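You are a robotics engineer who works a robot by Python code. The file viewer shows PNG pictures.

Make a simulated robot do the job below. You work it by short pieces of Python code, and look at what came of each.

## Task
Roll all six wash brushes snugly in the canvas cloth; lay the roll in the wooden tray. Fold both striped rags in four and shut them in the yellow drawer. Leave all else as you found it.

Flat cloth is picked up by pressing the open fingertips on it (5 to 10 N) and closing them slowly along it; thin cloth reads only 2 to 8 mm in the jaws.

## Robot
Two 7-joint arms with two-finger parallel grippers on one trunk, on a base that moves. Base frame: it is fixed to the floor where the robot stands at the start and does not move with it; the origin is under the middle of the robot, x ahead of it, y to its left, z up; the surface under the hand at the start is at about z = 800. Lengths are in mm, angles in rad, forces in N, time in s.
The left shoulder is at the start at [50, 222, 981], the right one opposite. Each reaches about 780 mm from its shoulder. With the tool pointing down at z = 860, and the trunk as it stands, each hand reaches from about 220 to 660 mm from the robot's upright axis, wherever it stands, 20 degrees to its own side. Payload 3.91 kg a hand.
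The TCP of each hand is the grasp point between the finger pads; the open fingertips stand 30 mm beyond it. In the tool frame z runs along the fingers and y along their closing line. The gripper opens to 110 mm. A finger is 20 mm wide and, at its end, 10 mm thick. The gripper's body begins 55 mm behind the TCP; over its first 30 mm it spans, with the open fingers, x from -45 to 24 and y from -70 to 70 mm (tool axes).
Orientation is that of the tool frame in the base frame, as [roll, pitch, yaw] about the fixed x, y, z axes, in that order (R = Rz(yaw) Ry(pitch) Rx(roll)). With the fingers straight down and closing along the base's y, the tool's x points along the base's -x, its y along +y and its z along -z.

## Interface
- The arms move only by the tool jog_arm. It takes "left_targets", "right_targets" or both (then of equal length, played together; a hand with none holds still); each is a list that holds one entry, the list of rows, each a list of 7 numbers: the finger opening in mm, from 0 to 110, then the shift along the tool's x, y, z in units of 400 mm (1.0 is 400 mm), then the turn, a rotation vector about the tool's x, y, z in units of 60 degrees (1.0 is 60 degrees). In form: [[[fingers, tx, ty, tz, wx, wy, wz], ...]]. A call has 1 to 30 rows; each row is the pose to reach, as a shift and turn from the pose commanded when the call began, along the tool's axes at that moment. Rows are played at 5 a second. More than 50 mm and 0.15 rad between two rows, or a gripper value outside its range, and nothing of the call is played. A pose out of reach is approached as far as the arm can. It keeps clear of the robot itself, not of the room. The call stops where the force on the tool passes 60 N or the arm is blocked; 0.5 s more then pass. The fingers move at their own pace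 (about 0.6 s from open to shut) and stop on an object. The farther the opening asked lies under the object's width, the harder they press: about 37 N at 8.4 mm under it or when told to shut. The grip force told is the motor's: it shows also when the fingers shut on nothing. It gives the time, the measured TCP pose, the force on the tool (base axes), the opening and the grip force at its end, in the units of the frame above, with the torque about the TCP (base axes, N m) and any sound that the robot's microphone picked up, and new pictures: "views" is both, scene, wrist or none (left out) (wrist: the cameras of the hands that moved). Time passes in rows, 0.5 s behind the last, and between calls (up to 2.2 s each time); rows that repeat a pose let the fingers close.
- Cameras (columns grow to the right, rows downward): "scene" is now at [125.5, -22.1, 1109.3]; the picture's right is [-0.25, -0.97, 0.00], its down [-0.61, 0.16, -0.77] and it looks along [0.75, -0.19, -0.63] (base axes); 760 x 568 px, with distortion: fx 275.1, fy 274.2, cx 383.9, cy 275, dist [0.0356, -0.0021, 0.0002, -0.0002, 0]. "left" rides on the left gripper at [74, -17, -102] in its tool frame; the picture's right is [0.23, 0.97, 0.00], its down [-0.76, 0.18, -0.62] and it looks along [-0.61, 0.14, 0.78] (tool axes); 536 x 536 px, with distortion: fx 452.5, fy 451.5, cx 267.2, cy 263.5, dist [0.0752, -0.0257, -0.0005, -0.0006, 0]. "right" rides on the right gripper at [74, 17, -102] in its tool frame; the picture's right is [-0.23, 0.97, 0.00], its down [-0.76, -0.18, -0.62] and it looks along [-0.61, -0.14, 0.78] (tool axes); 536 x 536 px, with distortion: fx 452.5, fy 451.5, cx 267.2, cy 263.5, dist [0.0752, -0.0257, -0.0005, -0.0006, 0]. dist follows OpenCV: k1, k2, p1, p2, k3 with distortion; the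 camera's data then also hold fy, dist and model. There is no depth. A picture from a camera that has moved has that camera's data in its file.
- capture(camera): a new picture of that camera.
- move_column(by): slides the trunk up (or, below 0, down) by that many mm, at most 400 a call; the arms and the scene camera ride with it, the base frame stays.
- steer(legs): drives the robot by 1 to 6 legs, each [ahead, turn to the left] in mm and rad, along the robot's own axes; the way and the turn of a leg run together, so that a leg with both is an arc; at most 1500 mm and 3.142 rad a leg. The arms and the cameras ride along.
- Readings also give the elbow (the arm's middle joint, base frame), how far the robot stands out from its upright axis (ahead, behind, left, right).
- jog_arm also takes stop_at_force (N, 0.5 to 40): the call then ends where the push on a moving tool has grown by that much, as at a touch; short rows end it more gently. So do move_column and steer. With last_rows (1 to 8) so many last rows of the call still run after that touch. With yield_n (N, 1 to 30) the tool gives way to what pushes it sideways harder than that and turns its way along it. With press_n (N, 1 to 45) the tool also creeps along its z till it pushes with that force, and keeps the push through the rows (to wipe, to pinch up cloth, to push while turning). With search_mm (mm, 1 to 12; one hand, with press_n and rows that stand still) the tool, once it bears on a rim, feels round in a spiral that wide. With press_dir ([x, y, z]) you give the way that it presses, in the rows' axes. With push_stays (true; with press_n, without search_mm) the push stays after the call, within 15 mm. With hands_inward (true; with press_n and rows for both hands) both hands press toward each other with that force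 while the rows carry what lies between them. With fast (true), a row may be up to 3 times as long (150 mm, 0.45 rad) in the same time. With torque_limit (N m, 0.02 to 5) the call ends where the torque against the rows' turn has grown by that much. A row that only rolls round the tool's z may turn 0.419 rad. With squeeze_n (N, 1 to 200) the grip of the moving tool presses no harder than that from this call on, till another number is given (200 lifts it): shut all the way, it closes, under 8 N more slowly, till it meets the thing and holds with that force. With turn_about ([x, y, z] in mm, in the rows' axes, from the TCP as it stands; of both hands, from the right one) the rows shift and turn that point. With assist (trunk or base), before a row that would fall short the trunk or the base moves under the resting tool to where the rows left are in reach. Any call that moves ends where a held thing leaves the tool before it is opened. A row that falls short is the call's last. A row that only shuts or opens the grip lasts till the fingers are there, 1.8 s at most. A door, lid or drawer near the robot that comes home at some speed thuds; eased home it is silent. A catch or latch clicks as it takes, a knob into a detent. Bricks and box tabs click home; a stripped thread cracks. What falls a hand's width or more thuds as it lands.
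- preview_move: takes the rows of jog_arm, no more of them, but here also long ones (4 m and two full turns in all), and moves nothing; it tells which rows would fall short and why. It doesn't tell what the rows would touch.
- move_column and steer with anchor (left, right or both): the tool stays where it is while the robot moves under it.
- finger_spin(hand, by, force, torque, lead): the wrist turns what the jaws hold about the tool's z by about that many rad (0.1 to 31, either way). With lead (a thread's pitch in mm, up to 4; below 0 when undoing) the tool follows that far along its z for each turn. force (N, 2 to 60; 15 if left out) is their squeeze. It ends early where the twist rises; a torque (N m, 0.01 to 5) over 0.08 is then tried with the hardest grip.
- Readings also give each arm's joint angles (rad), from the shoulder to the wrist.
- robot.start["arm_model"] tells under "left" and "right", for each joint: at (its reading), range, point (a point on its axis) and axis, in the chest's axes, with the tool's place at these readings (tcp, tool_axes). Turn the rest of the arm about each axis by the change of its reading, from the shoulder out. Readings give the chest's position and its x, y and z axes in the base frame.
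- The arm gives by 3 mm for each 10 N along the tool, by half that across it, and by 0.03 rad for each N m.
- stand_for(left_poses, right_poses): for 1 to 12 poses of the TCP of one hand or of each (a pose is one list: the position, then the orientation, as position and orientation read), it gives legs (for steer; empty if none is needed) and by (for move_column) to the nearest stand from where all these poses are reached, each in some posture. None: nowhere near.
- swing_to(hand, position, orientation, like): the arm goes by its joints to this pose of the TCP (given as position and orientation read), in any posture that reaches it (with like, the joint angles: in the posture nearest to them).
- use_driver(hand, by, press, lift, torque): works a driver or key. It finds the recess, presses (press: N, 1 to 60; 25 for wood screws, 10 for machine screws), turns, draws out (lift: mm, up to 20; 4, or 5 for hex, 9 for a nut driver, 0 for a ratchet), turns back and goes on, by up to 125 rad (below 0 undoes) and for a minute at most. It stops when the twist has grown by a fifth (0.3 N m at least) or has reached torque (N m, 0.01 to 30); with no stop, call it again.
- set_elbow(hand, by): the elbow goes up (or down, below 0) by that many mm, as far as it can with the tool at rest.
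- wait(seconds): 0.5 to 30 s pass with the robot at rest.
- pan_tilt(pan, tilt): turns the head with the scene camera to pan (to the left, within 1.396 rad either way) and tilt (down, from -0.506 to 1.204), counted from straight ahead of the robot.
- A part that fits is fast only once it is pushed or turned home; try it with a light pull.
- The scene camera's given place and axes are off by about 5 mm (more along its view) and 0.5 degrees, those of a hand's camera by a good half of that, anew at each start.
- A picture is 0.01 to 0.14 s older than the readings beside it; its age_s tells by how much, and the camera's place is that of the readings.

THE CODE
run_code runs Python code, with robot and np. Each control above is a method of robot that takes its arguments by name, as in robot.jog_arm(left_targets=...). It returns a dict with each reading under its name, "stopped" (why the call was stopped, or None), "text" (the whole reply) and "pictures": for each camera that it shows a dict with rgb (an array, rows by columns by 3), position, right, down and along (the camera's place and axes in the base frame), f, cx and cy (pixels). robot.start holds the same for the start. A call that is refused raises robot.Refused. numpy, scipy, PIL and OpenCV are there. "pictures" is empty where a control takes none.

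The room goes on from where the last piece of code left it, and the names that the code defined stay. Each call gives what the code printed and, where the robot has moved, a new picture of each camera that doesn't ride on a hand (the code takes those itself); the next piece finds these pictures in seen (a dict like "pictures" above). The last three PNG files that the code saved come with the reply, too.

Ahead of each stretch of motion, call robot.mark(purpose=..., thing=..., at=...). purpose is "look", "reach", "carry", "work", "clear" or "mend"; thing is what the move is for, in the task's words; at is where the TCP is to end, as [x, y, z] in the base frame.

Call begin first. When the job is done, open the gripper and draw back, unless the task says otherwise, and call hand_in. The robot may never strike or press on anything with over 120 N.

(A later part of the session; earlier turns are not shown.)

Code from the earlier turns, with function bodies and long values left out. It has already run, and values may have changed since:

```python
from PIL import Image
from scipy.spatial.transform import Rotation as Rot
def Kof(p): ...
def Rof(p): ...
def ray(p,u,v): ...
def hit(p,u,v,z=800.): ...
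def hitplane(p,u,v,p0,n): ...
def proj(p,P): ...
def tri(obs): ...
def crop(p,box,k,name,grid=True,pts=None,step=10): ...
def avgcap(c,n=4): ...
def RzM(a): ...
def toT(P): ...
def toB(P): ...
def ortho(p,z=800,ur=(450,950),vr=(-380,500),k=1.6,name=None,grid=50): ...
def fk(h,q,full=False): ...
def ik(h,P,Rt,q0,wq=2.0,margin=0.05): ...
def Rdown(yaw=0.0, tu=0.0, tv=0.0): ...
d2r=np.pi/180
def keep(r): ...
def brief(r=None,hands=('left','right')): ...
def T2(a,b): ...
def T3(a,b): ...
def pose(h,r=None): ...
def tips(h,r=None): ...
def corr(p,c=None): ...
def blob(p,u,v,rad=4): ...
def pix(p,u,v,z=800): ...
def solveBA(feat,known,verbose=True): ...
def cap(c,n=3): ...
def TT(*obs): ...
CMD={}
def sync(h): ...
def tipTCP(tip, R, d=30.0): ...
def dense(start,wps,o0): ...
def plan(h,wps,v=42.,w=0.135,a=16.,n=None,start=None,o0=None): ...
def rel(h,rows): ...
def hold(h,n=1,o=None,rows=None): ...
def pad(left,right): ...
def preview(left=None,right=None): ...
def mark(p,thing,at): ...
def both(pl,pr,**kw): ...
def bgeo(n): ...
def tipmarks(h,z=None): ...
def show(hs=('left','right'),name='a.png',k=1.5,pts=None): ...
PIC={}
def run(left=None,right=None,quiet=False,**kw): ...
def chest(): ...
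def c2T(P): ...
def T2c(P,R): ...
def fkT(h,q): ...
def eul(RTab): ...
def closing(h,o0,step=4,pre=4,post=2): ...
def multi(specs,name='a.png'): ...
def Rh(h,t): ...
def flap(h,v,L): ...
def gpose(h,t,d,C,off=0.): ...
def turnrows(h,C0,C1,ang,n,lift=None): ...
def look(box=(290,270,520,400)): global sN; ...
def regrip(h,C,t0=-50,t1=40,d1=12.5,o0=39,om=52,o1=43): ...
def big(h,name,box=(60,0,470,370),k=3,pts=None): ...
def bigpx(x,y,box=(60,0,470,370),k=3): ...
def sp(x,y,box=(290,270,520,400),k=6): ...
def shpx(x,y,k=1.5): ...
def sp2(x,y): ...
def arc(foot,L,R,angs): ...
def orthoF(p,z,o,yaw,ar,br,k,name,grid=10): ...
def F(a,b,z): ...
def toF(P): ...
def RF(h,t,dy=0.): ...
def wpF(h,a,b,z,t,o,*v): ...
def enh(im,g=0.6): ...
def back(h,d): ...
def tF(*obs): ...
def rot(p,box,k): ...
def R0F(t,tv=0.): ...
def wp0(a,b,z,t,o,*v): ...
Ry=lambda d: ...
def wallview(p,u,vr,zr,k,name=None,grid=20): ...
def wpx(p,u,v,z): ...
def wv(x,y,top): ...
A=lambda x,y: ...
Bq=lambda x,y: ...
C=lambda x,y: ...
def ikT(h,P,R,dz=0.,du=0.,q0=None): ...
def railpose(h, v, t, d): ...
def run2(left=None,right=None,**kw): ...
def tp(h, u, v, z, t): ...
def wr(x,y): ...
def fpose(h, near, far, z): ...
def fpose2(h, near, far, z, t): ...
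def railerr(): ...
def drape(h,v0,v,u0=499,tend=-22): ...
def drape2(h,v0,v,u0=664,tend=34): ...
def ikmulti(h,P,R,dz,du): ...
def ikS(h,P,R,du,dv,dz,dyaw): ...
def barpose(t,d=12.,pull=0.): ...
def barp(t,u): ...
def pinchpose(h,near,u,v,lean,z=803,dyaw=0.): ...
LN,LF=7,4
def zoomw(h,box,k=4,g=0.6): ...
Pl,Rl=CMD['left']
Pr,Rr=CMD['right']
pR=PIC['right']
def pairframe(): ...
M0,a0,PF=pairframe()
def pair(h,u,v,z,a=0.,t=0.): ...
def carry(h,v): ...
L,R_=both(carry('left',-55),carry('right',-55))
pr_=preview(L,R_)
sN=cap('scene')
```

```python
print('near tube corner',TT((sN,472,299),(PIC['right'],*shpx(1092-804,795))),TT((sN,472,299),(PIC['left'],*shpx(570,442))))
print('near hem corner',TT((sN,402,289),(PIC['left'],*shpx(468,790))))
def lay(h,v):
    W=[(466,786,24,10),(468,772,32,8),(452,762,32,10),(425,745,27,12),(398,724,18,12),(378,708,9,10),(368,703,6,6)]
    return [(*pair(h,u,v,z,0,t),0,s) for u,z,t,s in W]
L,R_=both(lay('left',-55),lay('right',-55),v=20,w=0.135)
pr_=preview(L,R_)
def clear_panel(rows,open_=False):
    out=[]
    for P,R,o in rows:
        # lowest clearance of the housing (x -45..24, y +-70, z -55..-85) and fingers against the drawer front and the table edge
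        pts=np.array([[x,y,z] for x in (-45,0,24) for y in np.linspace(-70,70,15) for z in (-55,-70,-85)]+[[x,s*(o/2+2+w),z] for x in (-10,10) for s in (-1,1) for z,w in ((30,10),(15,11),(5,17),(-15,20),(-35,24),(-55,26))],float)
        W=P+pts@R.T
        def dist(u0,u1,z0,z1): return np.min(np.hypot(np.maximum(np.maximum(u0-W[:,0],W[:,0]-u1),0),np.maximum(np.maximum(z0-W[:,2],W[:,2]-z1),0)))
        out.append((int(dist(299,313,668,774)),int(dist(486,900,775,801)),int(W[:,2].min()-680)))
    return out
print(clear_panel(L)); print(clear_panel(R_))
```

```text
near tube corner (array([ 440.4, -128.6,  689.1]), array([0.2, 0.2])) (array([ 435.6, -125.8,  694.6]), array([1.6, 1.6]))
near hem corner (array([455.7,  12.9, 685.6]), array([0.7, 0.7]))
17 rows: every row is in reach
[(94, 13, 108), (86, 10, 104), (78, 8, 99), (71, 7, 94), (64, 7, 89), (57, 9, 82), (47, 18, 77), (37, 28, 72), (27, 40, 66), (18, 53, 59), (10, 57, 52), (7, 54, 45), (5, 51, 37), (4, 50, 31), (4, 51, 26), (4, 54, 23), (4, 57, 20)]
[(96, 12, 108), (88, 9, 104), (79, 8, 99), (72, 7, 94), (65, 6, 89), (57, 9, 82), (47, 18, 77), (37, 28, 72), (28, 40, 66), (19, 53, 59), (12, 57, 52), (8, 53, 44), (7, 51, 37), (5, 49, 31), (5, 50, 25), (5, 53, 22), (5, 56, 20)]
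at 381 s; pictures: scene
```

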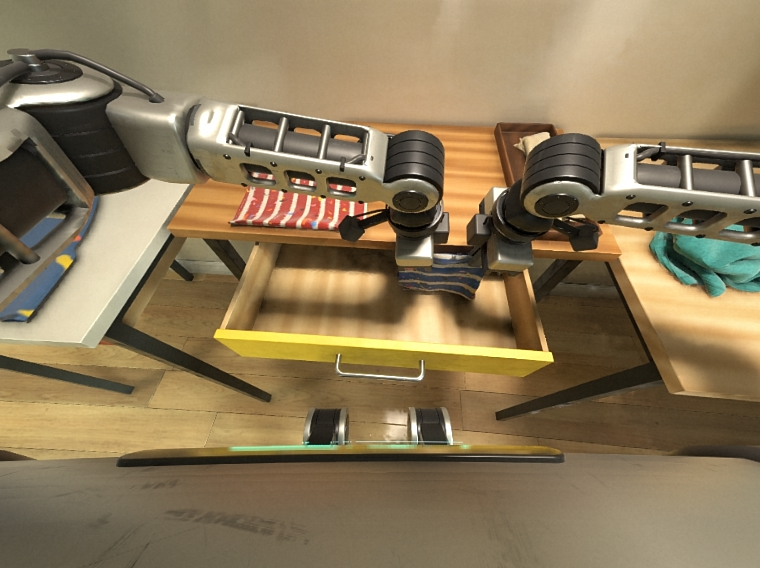

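```python
def lay(h,v):
    W=[(464,794,24,11),(462,783,28,9),(438,768,27,12),(407,740,19,14),(385,717,9,12),(372,707,5,9),(364,705,3,6)]
    return [(*pair(h,u,v,z,0,t),0,s) for u,z,t,s in W]
L,R_=both(lay('left',-55),lay('right',-55),v=24,w=0.135)
pr_=preview(L,R_); c=np.array(clear_panel(L)+clear_panel(R_)); print(c.min(0))
if 'every row' in pr_['text'] and c.min()>=6:
    mark('work','blue striped rag',L[-1][0])
    r=run(left=L,right=R_)
show(); sN=cap('scene'); crop(sN,(350,200,560,380),6,'b.png')
```

```text
16 rows: every row is in reach
[ 9 10 23]
t 385.1 stopped None base [67.3, 18.1, -0.187] chest z 1082.0 {}
  left T [361.   -1.3 735.6] w 3.4 gf 36.6 F [ 2.9 -1.2  1.6] q [ 1.27  0.13 -1.83  1.84  1.12 -1.26  0.17]
  right T [ 362.6 -106.2  733.9] w 3.1 gf 36.7 F [-0.  -0.3  1. ] q [ 1.07  0.94 -1.68  2.26  0.96 -1.31 -0.1 ]
at 385 s; pictures: scene, a.png, b.png
```

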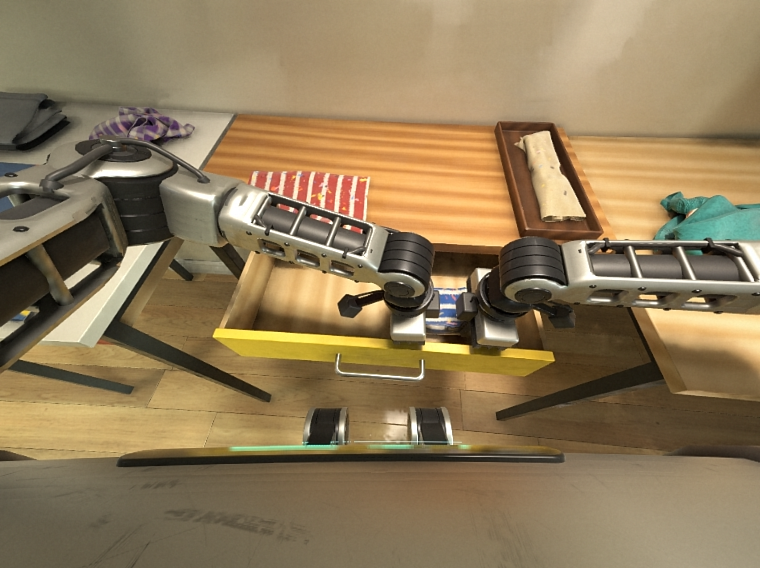

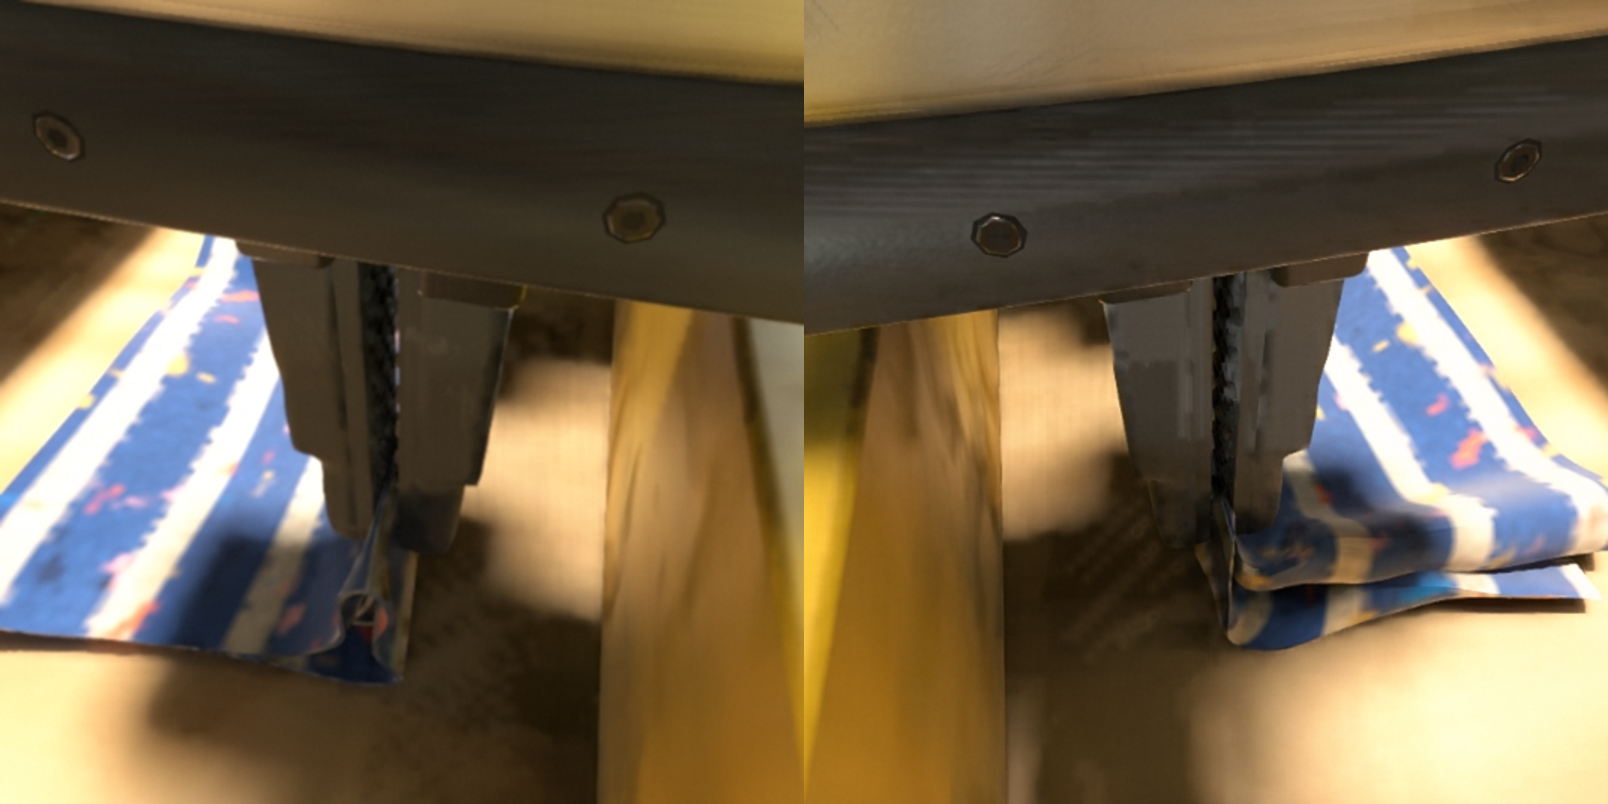

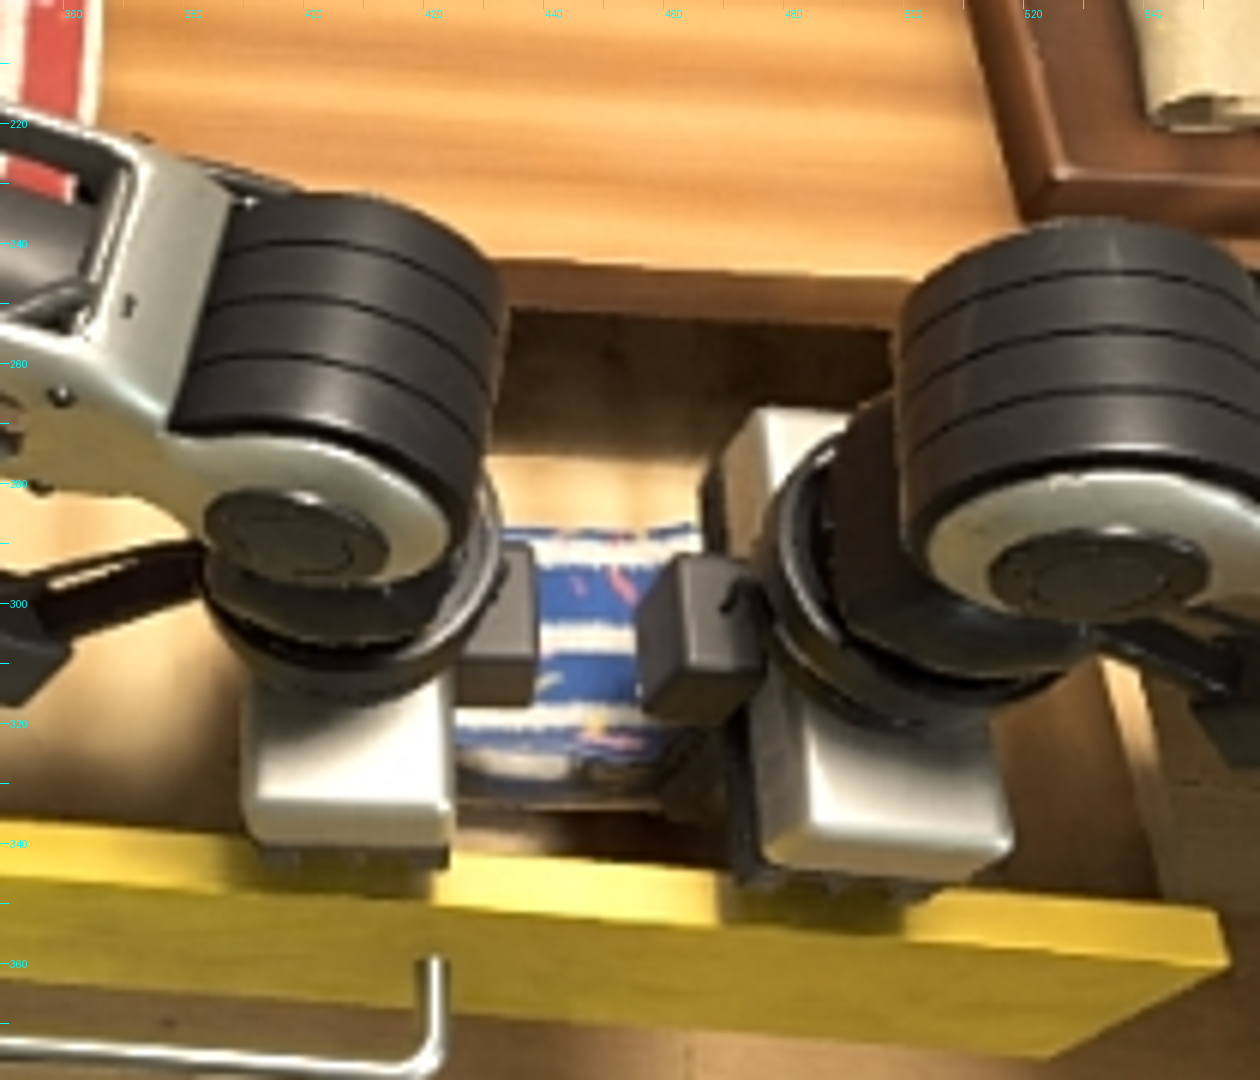

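```python
mark('clear','blue striped rag',CMD['left'][0])
r=run(left=hold('left',1,18),right=hold('right',1,18))
show()
```

```text
t 385.6 stopped None base [67.3, 18.1, -0.187] chest z 1082.0 {}
  left T [360.7  -1.2 735.6] w 18.6 gf 0.0 F [ 3.  -0.7  1.5] q [ 1.27  0.13 -1.83  1.84  1.12 -1.27  0.17]
  right T [ 362.6 -106.1  734. ] w 18.0 gf 0.1 F [-0.2 -0.8  0.8] q [ 1.07  0.94 -1.68  2.26  0.96 -1.31 -0.1 ]
at 386 s; pictures: scene, a.png
```

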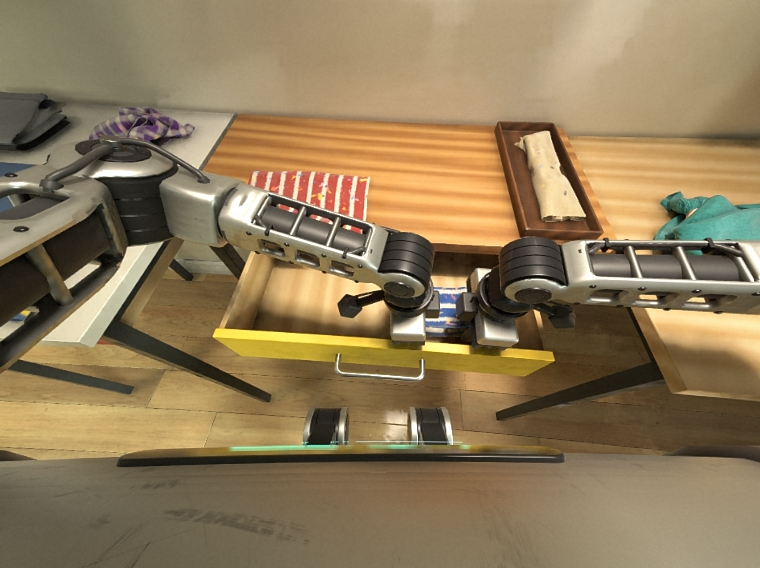

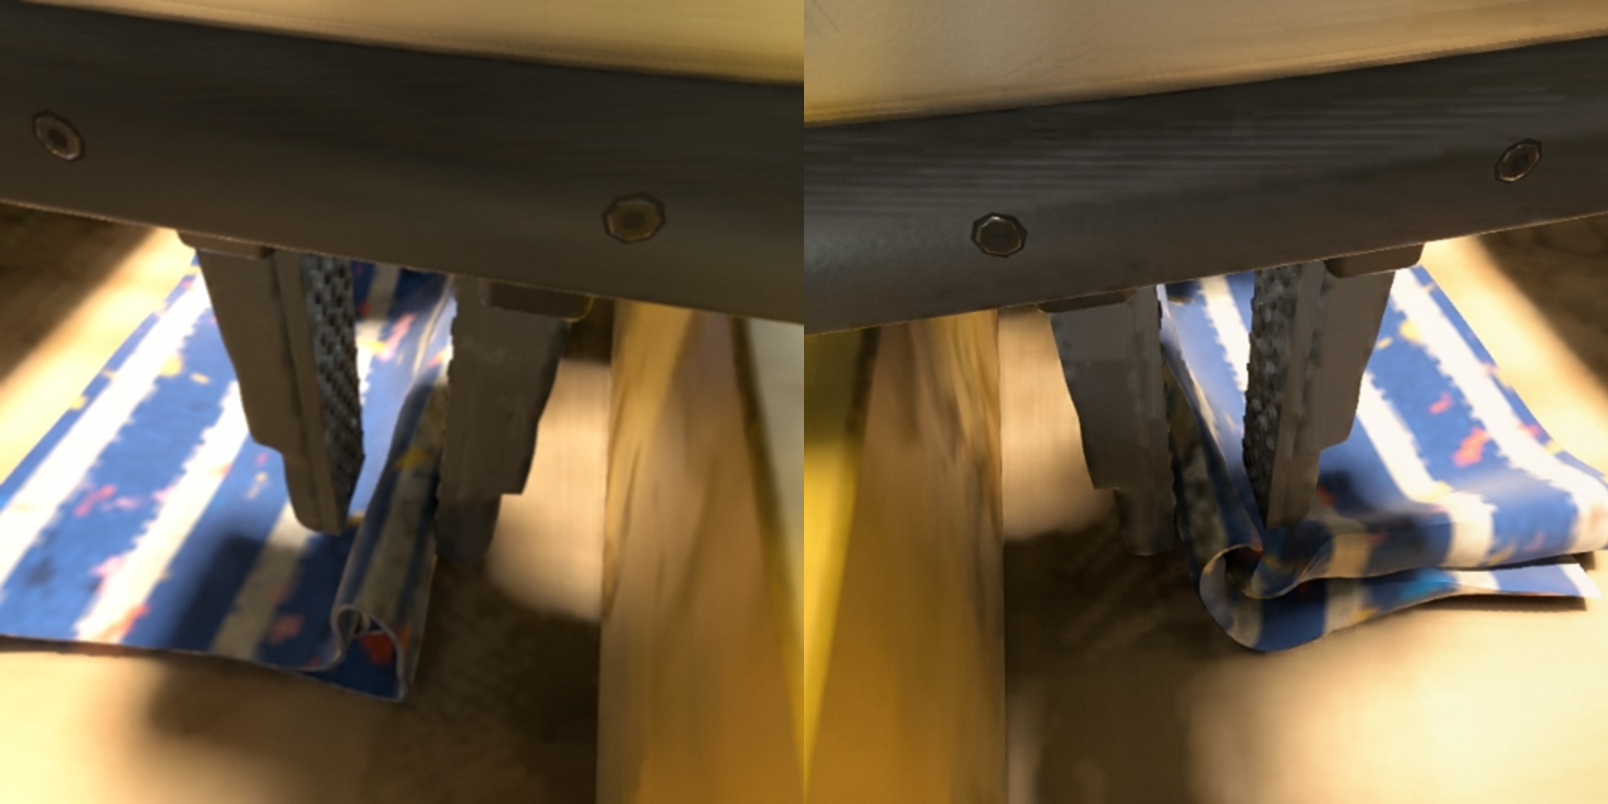

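```python
RN=(522,215); RF_=(630,219); ry=np.arctan2(RF_[1]-RN[1],RF_[0]-RN[0])
def out(h):
    return [(*pair(h,351,-55,705,0,-5),18,9),(*pair(h,340,-55,708,0,-13),18,9),(*pair(h,342,-55,735,0,-11),18,16),(*pair(h,360,-50,790,0,-5),24,30)]
def tored(h):
    w=[(400,-10,850,-0.35),(470,80,872,-0.85),(540,170,865,-1.33)]
    end=(('left',False,*RF_,LF) if h=='left' else ('right',True,*RN,LN))
    return [(*pair(h,*x),62,36) for x in w]+[(*pinchpose(*end,848,ry),62,25),(*pinchpose(*end,832,ry),62,12)]
L,R_=both(out('left')+tored('left'),out('right')+tored('right'))
pr_=preview(L,R_); c=np.array(clear_panel(L)+clear_panel(R_)); print(c.min(0),[int(np.linalg.norm(a[0]-b[0])) for a,b in zip(L,R_)])
```

```text
31 rows: every row is in reach
[ 3 29 21] [105, 105, 105, 105, 105, 105, 105, 105, 105, 105, 105, 105, 105, 105, 104, 104, 105, 105, 105, 105, 105, 105, 105, 104, 104, 105, 107, 110, 113, 113, 113]
at 386 s; pictures: scene
```

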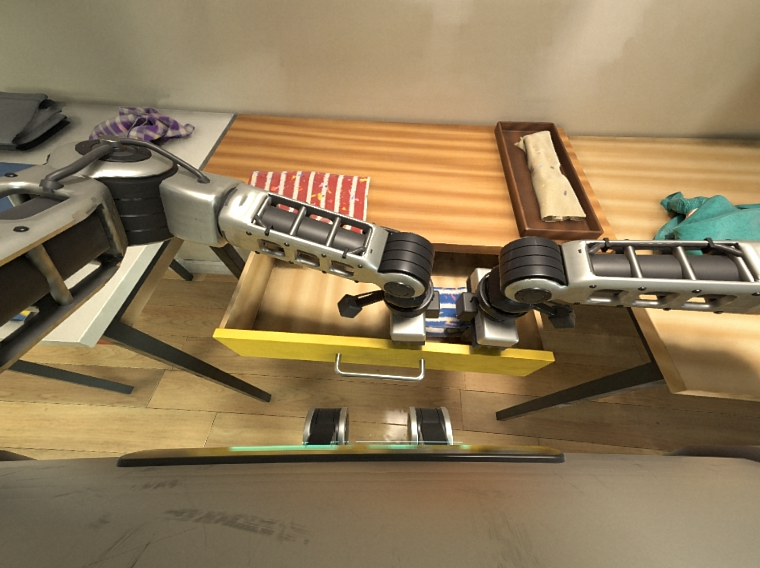

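```python
def out(h):
    return [(*pair(h,352,-55,705,0,-5),18,9),(*pair(h,342,-55,708,0,-13),18,9),(*pair(h,347,-55,735,0,-11),18,16),(*pair(h,364,-50,785,0,-5),24,30)]
L,R_=both(out('left'),out('right'))
c=np.array(clear_panel(L)+clear_panel(R_)); print(c.min(0))
mark('clear','blue striped rag',L[-1][0])
r=run(left=L,right=R_)
show()
```

```text
[ 6 49 21]
t 389.1 stopped None base [67.3, 18.1, -0.187] chest z 1081.7 {}
  left T [366.    4.3 815.7] w 23.6 gf 0.0 F [ 0.2 -0.7 -0.1] q [ 1.39  0.18 -1.66  1.87  1.44 -1.38  0.06]
  right T [ 367.1 -102.3  813.8] w 23.9 gf 0.0 F [-0.8 -0.   0.3] q [ 1.24  0.94 -1.52  2.28  1.38 -1.47 -0.17]
at 389 s; pictures: scene, a.png
```

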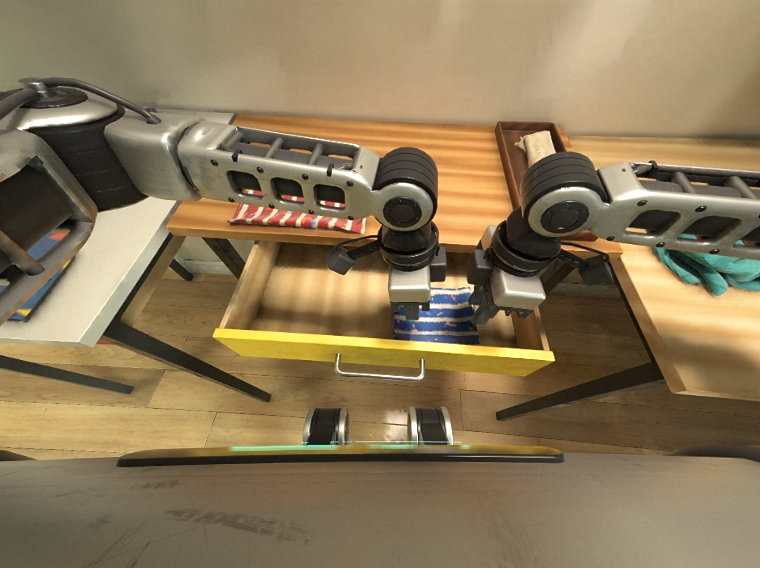

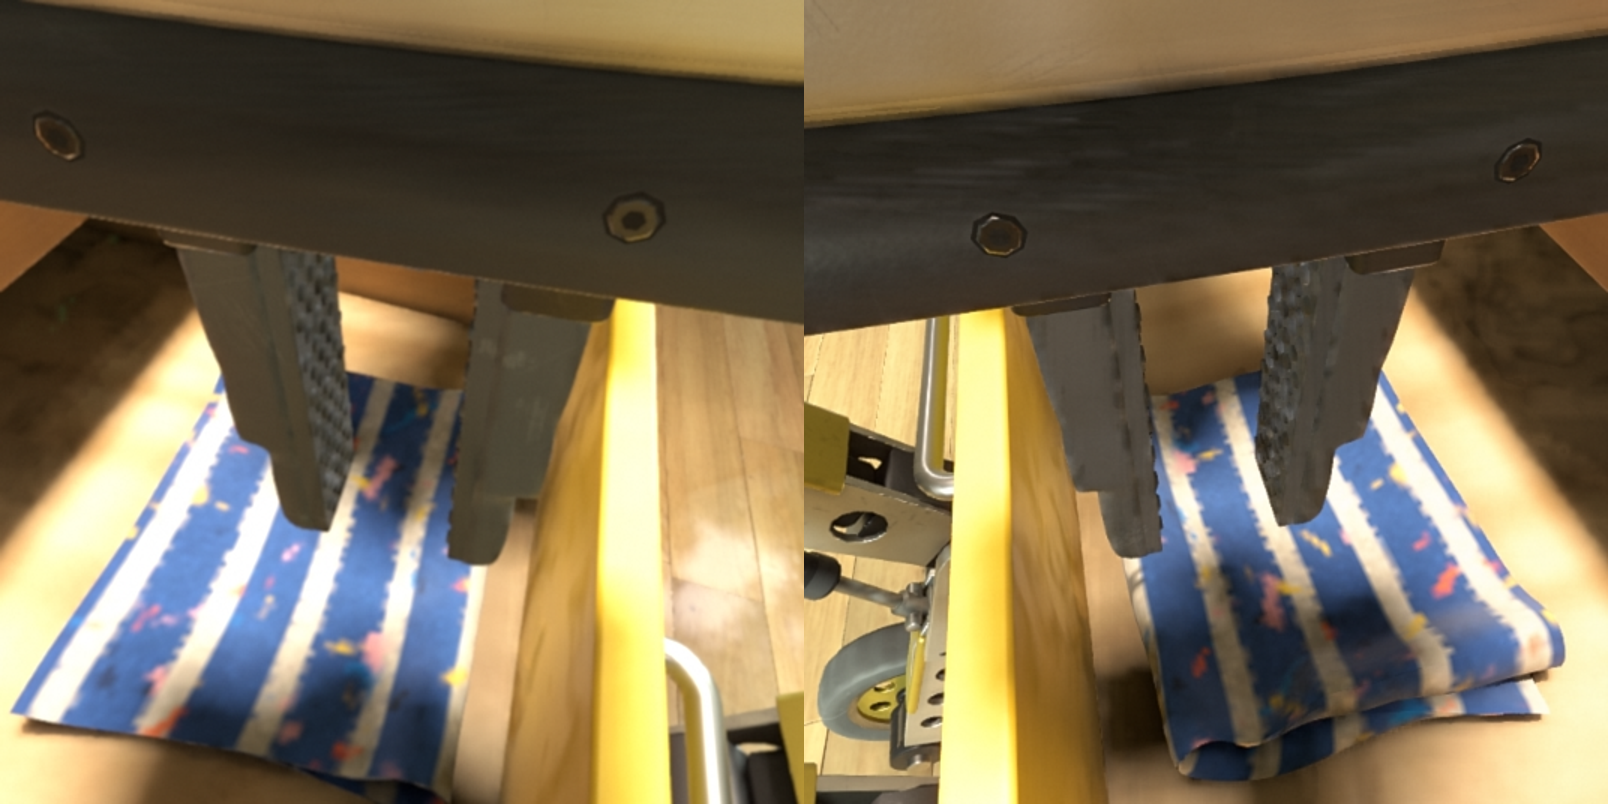

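```python
sync('left'); sync('right')
L,R_=both(tored('left'),tored('right'))
pr_=preview(L,R_); c=np.array(clear_panel(L)+clear_panel(R_)); print(c.min(0))
if 'every row' in pr_['text'] and c.min()>=6:
    mark('reach','red striped rag',L[-1][0])
    r=run(left=L,right=R_)
show(pts=np.array([[*RN,802],[*RF_,802]])); sN=cap('scene')
a=ortho(PIC['right'],802,(480,600),(140,300),4,None,10); b=ortho(PIC['left'],802,(580,700),(140,300),4,None,10)
Image.fromarray(np.vstack([b,a])).save('c.png'); ortho(sN,690,(300,480),(-170,60),4,'b.png',20)
```

```text
18 rows: every row is in reach
[ 23  29 108]
t 393.2 stopped None base [67.3, 18.1, -0.187] chest z 1081.7 {}
  left T [632.6 218.1 861.6] w 62.6 gf 0.0 F [-0.1  1.   1.8] q [ 1.51  0.23 -1.54  0.78  1.55 -1.6  -2.63]
  right T [519.2 215.1 860.8] w 62.0 gf 0.0 F [-1.6 -0.3  0.7] q [ 1.44 -0.3  -1.49  0.9   1.28 -1.55  1.24]
at 393 s; pictures: scene, a.png, c.png, b.png
```

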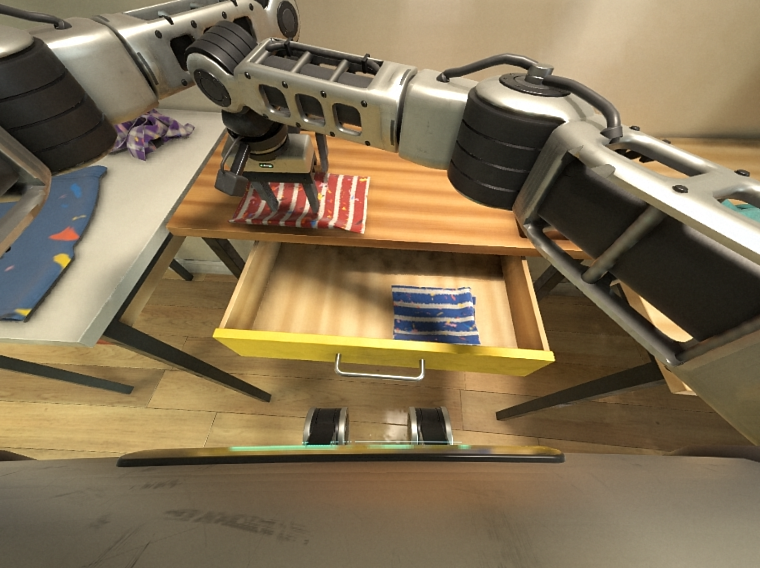

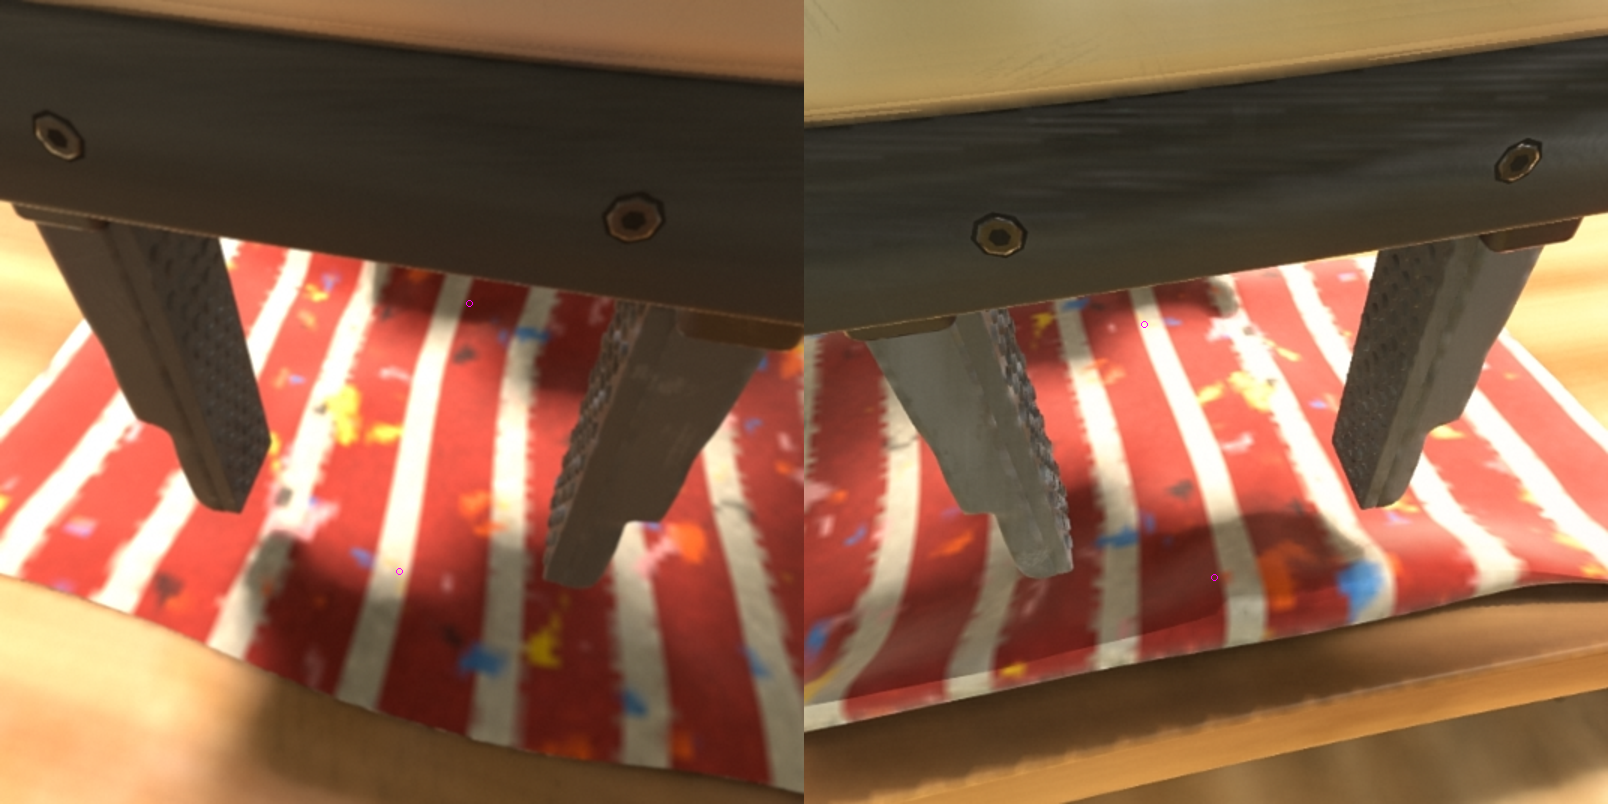

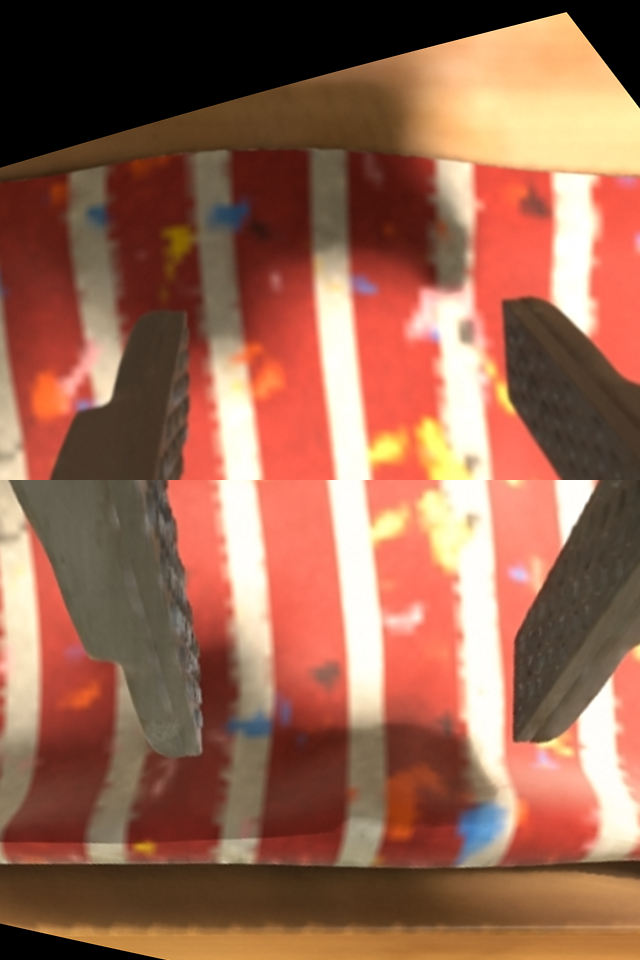

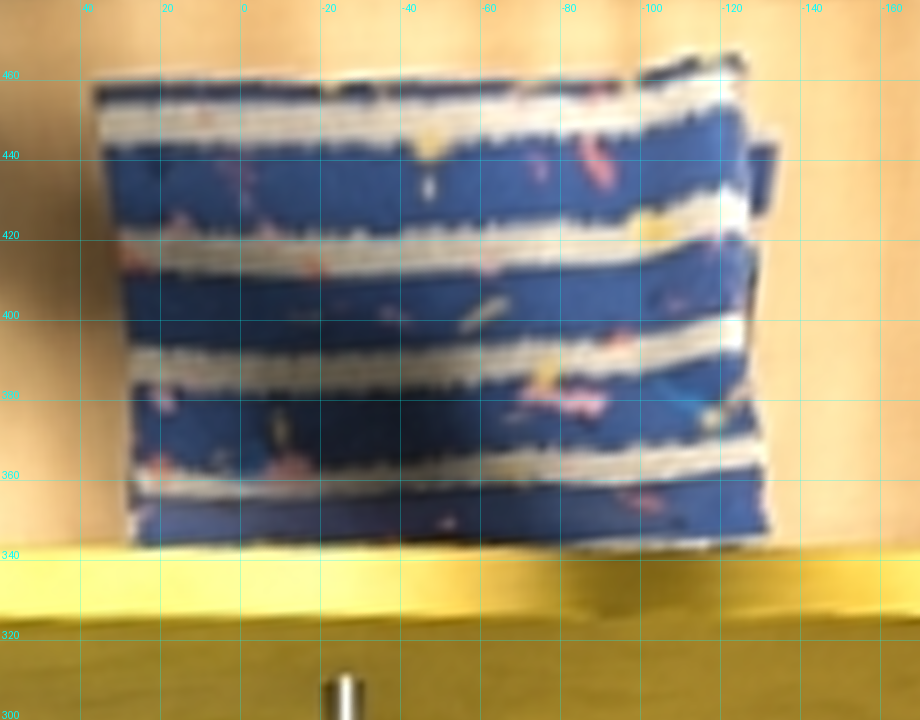

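```python
sync('left'); sync('right')
RN=(523,213); RF_=(631,220); ry=np.arctan2(RF_[1]-RN[1],RF_[0]-RN[0])
L,R_=both([(*pinchpose('left',False,*RF_,LF,805.5,ry),62,10)],[(*pinchpose('right',True,*RN,LN,806,ry),62,10)])
mark('reach','red striped rag',L[-1][0])
r=run(left=L,right=R_)
os_=[62]*4+[58,54,50,46,42,38,34,30,26,22,18,14,10,6,0,0,0]
r=run(left=[(*CMD['left'],o) for o in os_],right=[(*CMD['right'],o) for o in os_],press_n=9,squeeze_n=25)
sN=cap('scene'); ortho(sN,802,(480,700),(70,370),4,'c.png',20); show()
```

```text
t 394.1 stopped None base [67.3, 18.1, -0.187] chest z 1082.2 {}
  left T [632.5 219.9 836. ] w 62.6 gf 0.1 F [0.4 0.5 2.7] q [ 1.46  0.23 -1.55  0.76  1.53 -1.55 -2.62]
  right T [519.8 213.1 835.9] w 62.0 gf 0.1 F [-0.9  0.1  0.7] q [ 1.41 -0.29 -1.53  0.9   1.28 -1.49  1.21]
  resync left 2.8 0.009
  resync right 3.4 0.004
t 406.6 stopped None base [67.3, 18.1, -0.187] chest z 1082.2 {}
  left T [632.4 219.1 832.9] w 10.5 gf 20.8 F [-0.5  0.9  9.2] q [ 1.45  0.23 -1.53  0.77  1.52 -1.54 -2.62]
  right T [519.8 213.5 832.5] w 3.1 gf 22.3 F [ 1.2 -0.2  7.9] q [ 1.4  -0.3  -1.53  0.89  1.27 -1.49  1.2 ]
at 407 s; pictures: scene, c.png, a.png
```

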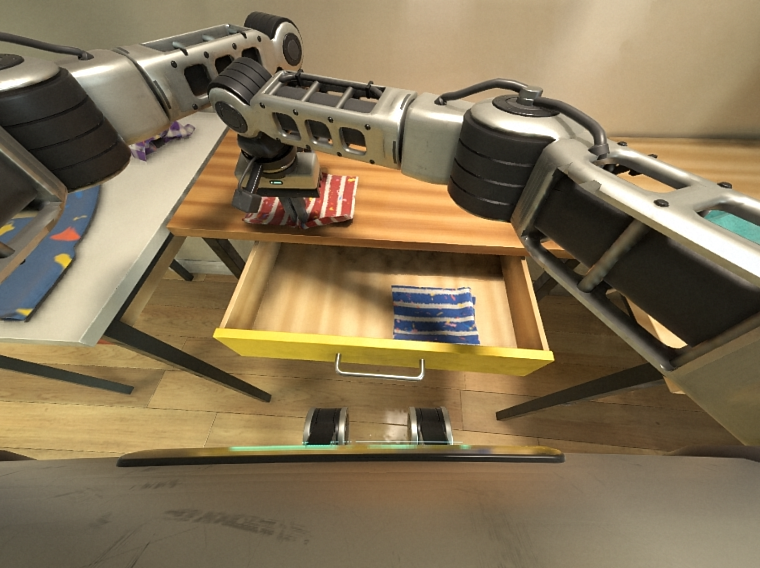

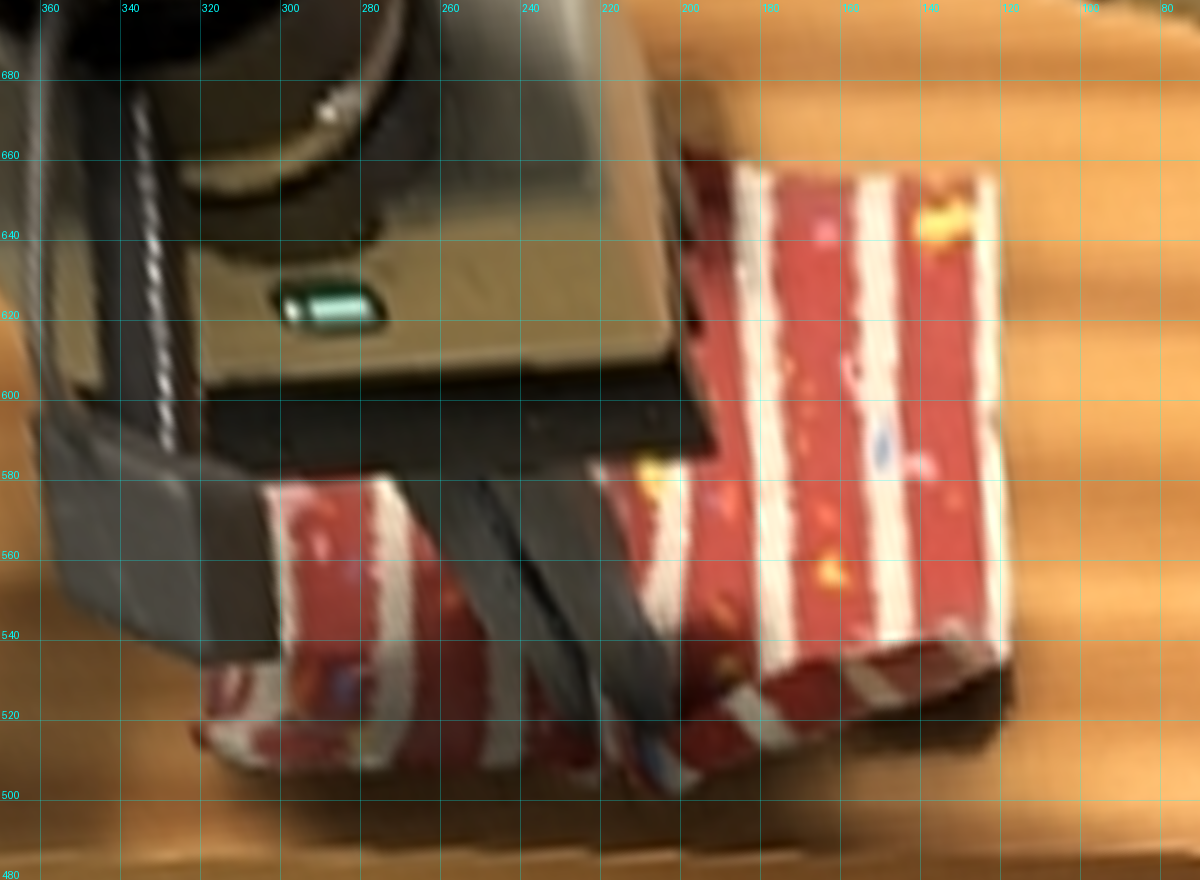

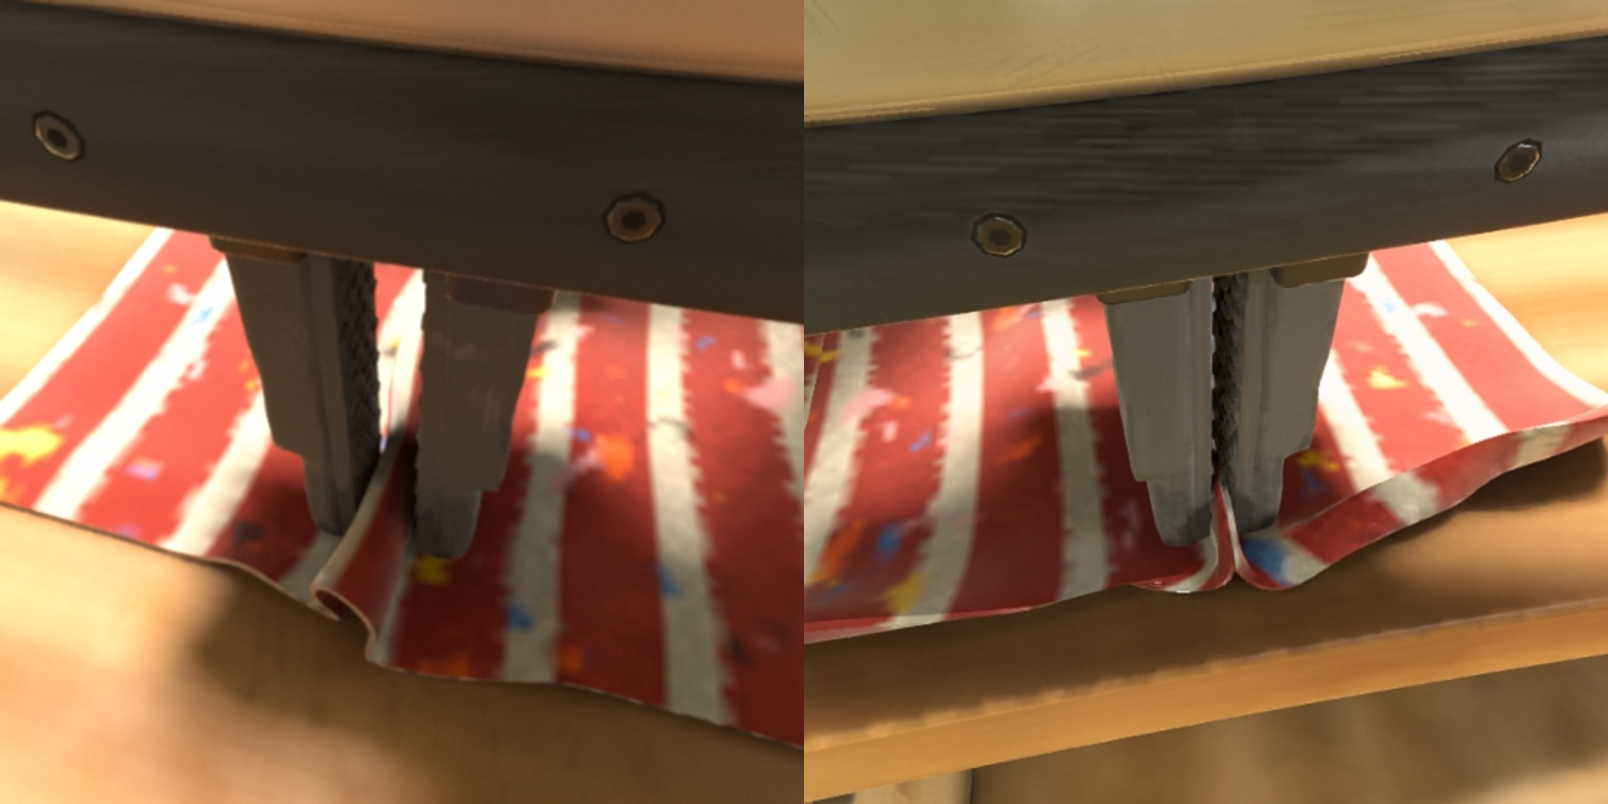

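```python
Pl,Rl=CMD['left']; Pr,Rr=CMD['right']
L,R_=both([(Pl+[0,0,31],Rl,0,10),(Pl+[-6,-10,132],Rl,0,20)],[(Pr+[0,0,31],Rr,0,10),(Pr+[-6,-10,132],Rr,0,20)])
pr_=preview(L,R_)
if 'every row' in pr_['text']:
    mark('work','red striped rag',L[-1][0])
    r=run(left=L,right=R_,squeeze_n=200)
show(); sN=cap('scene'); crop(sN,(200,100,380,260),7,'b.png')
```

```text
10 rows: every row is in reach
t 409.0 stopped None base [67.3, 18.1, -0.187] chest z 1083.5 {}
  left T [627.  210.  960.6] w 3.7 gf 37.6 F [-0.6  0.8 -0.6] q [ 1.64  0.23 -1.44  0.8   1.55 -1.78 -2.57]
  right T [514.9 202.8 960.1] w 2.8 gf 36.9 F [ 1.3 -0.6 -0.4] q [ 1.61 -0.25 -1.38  0.99  1.39 -1.7   1.23]
at 410 s; pictures: scene, a.png, b.png
```

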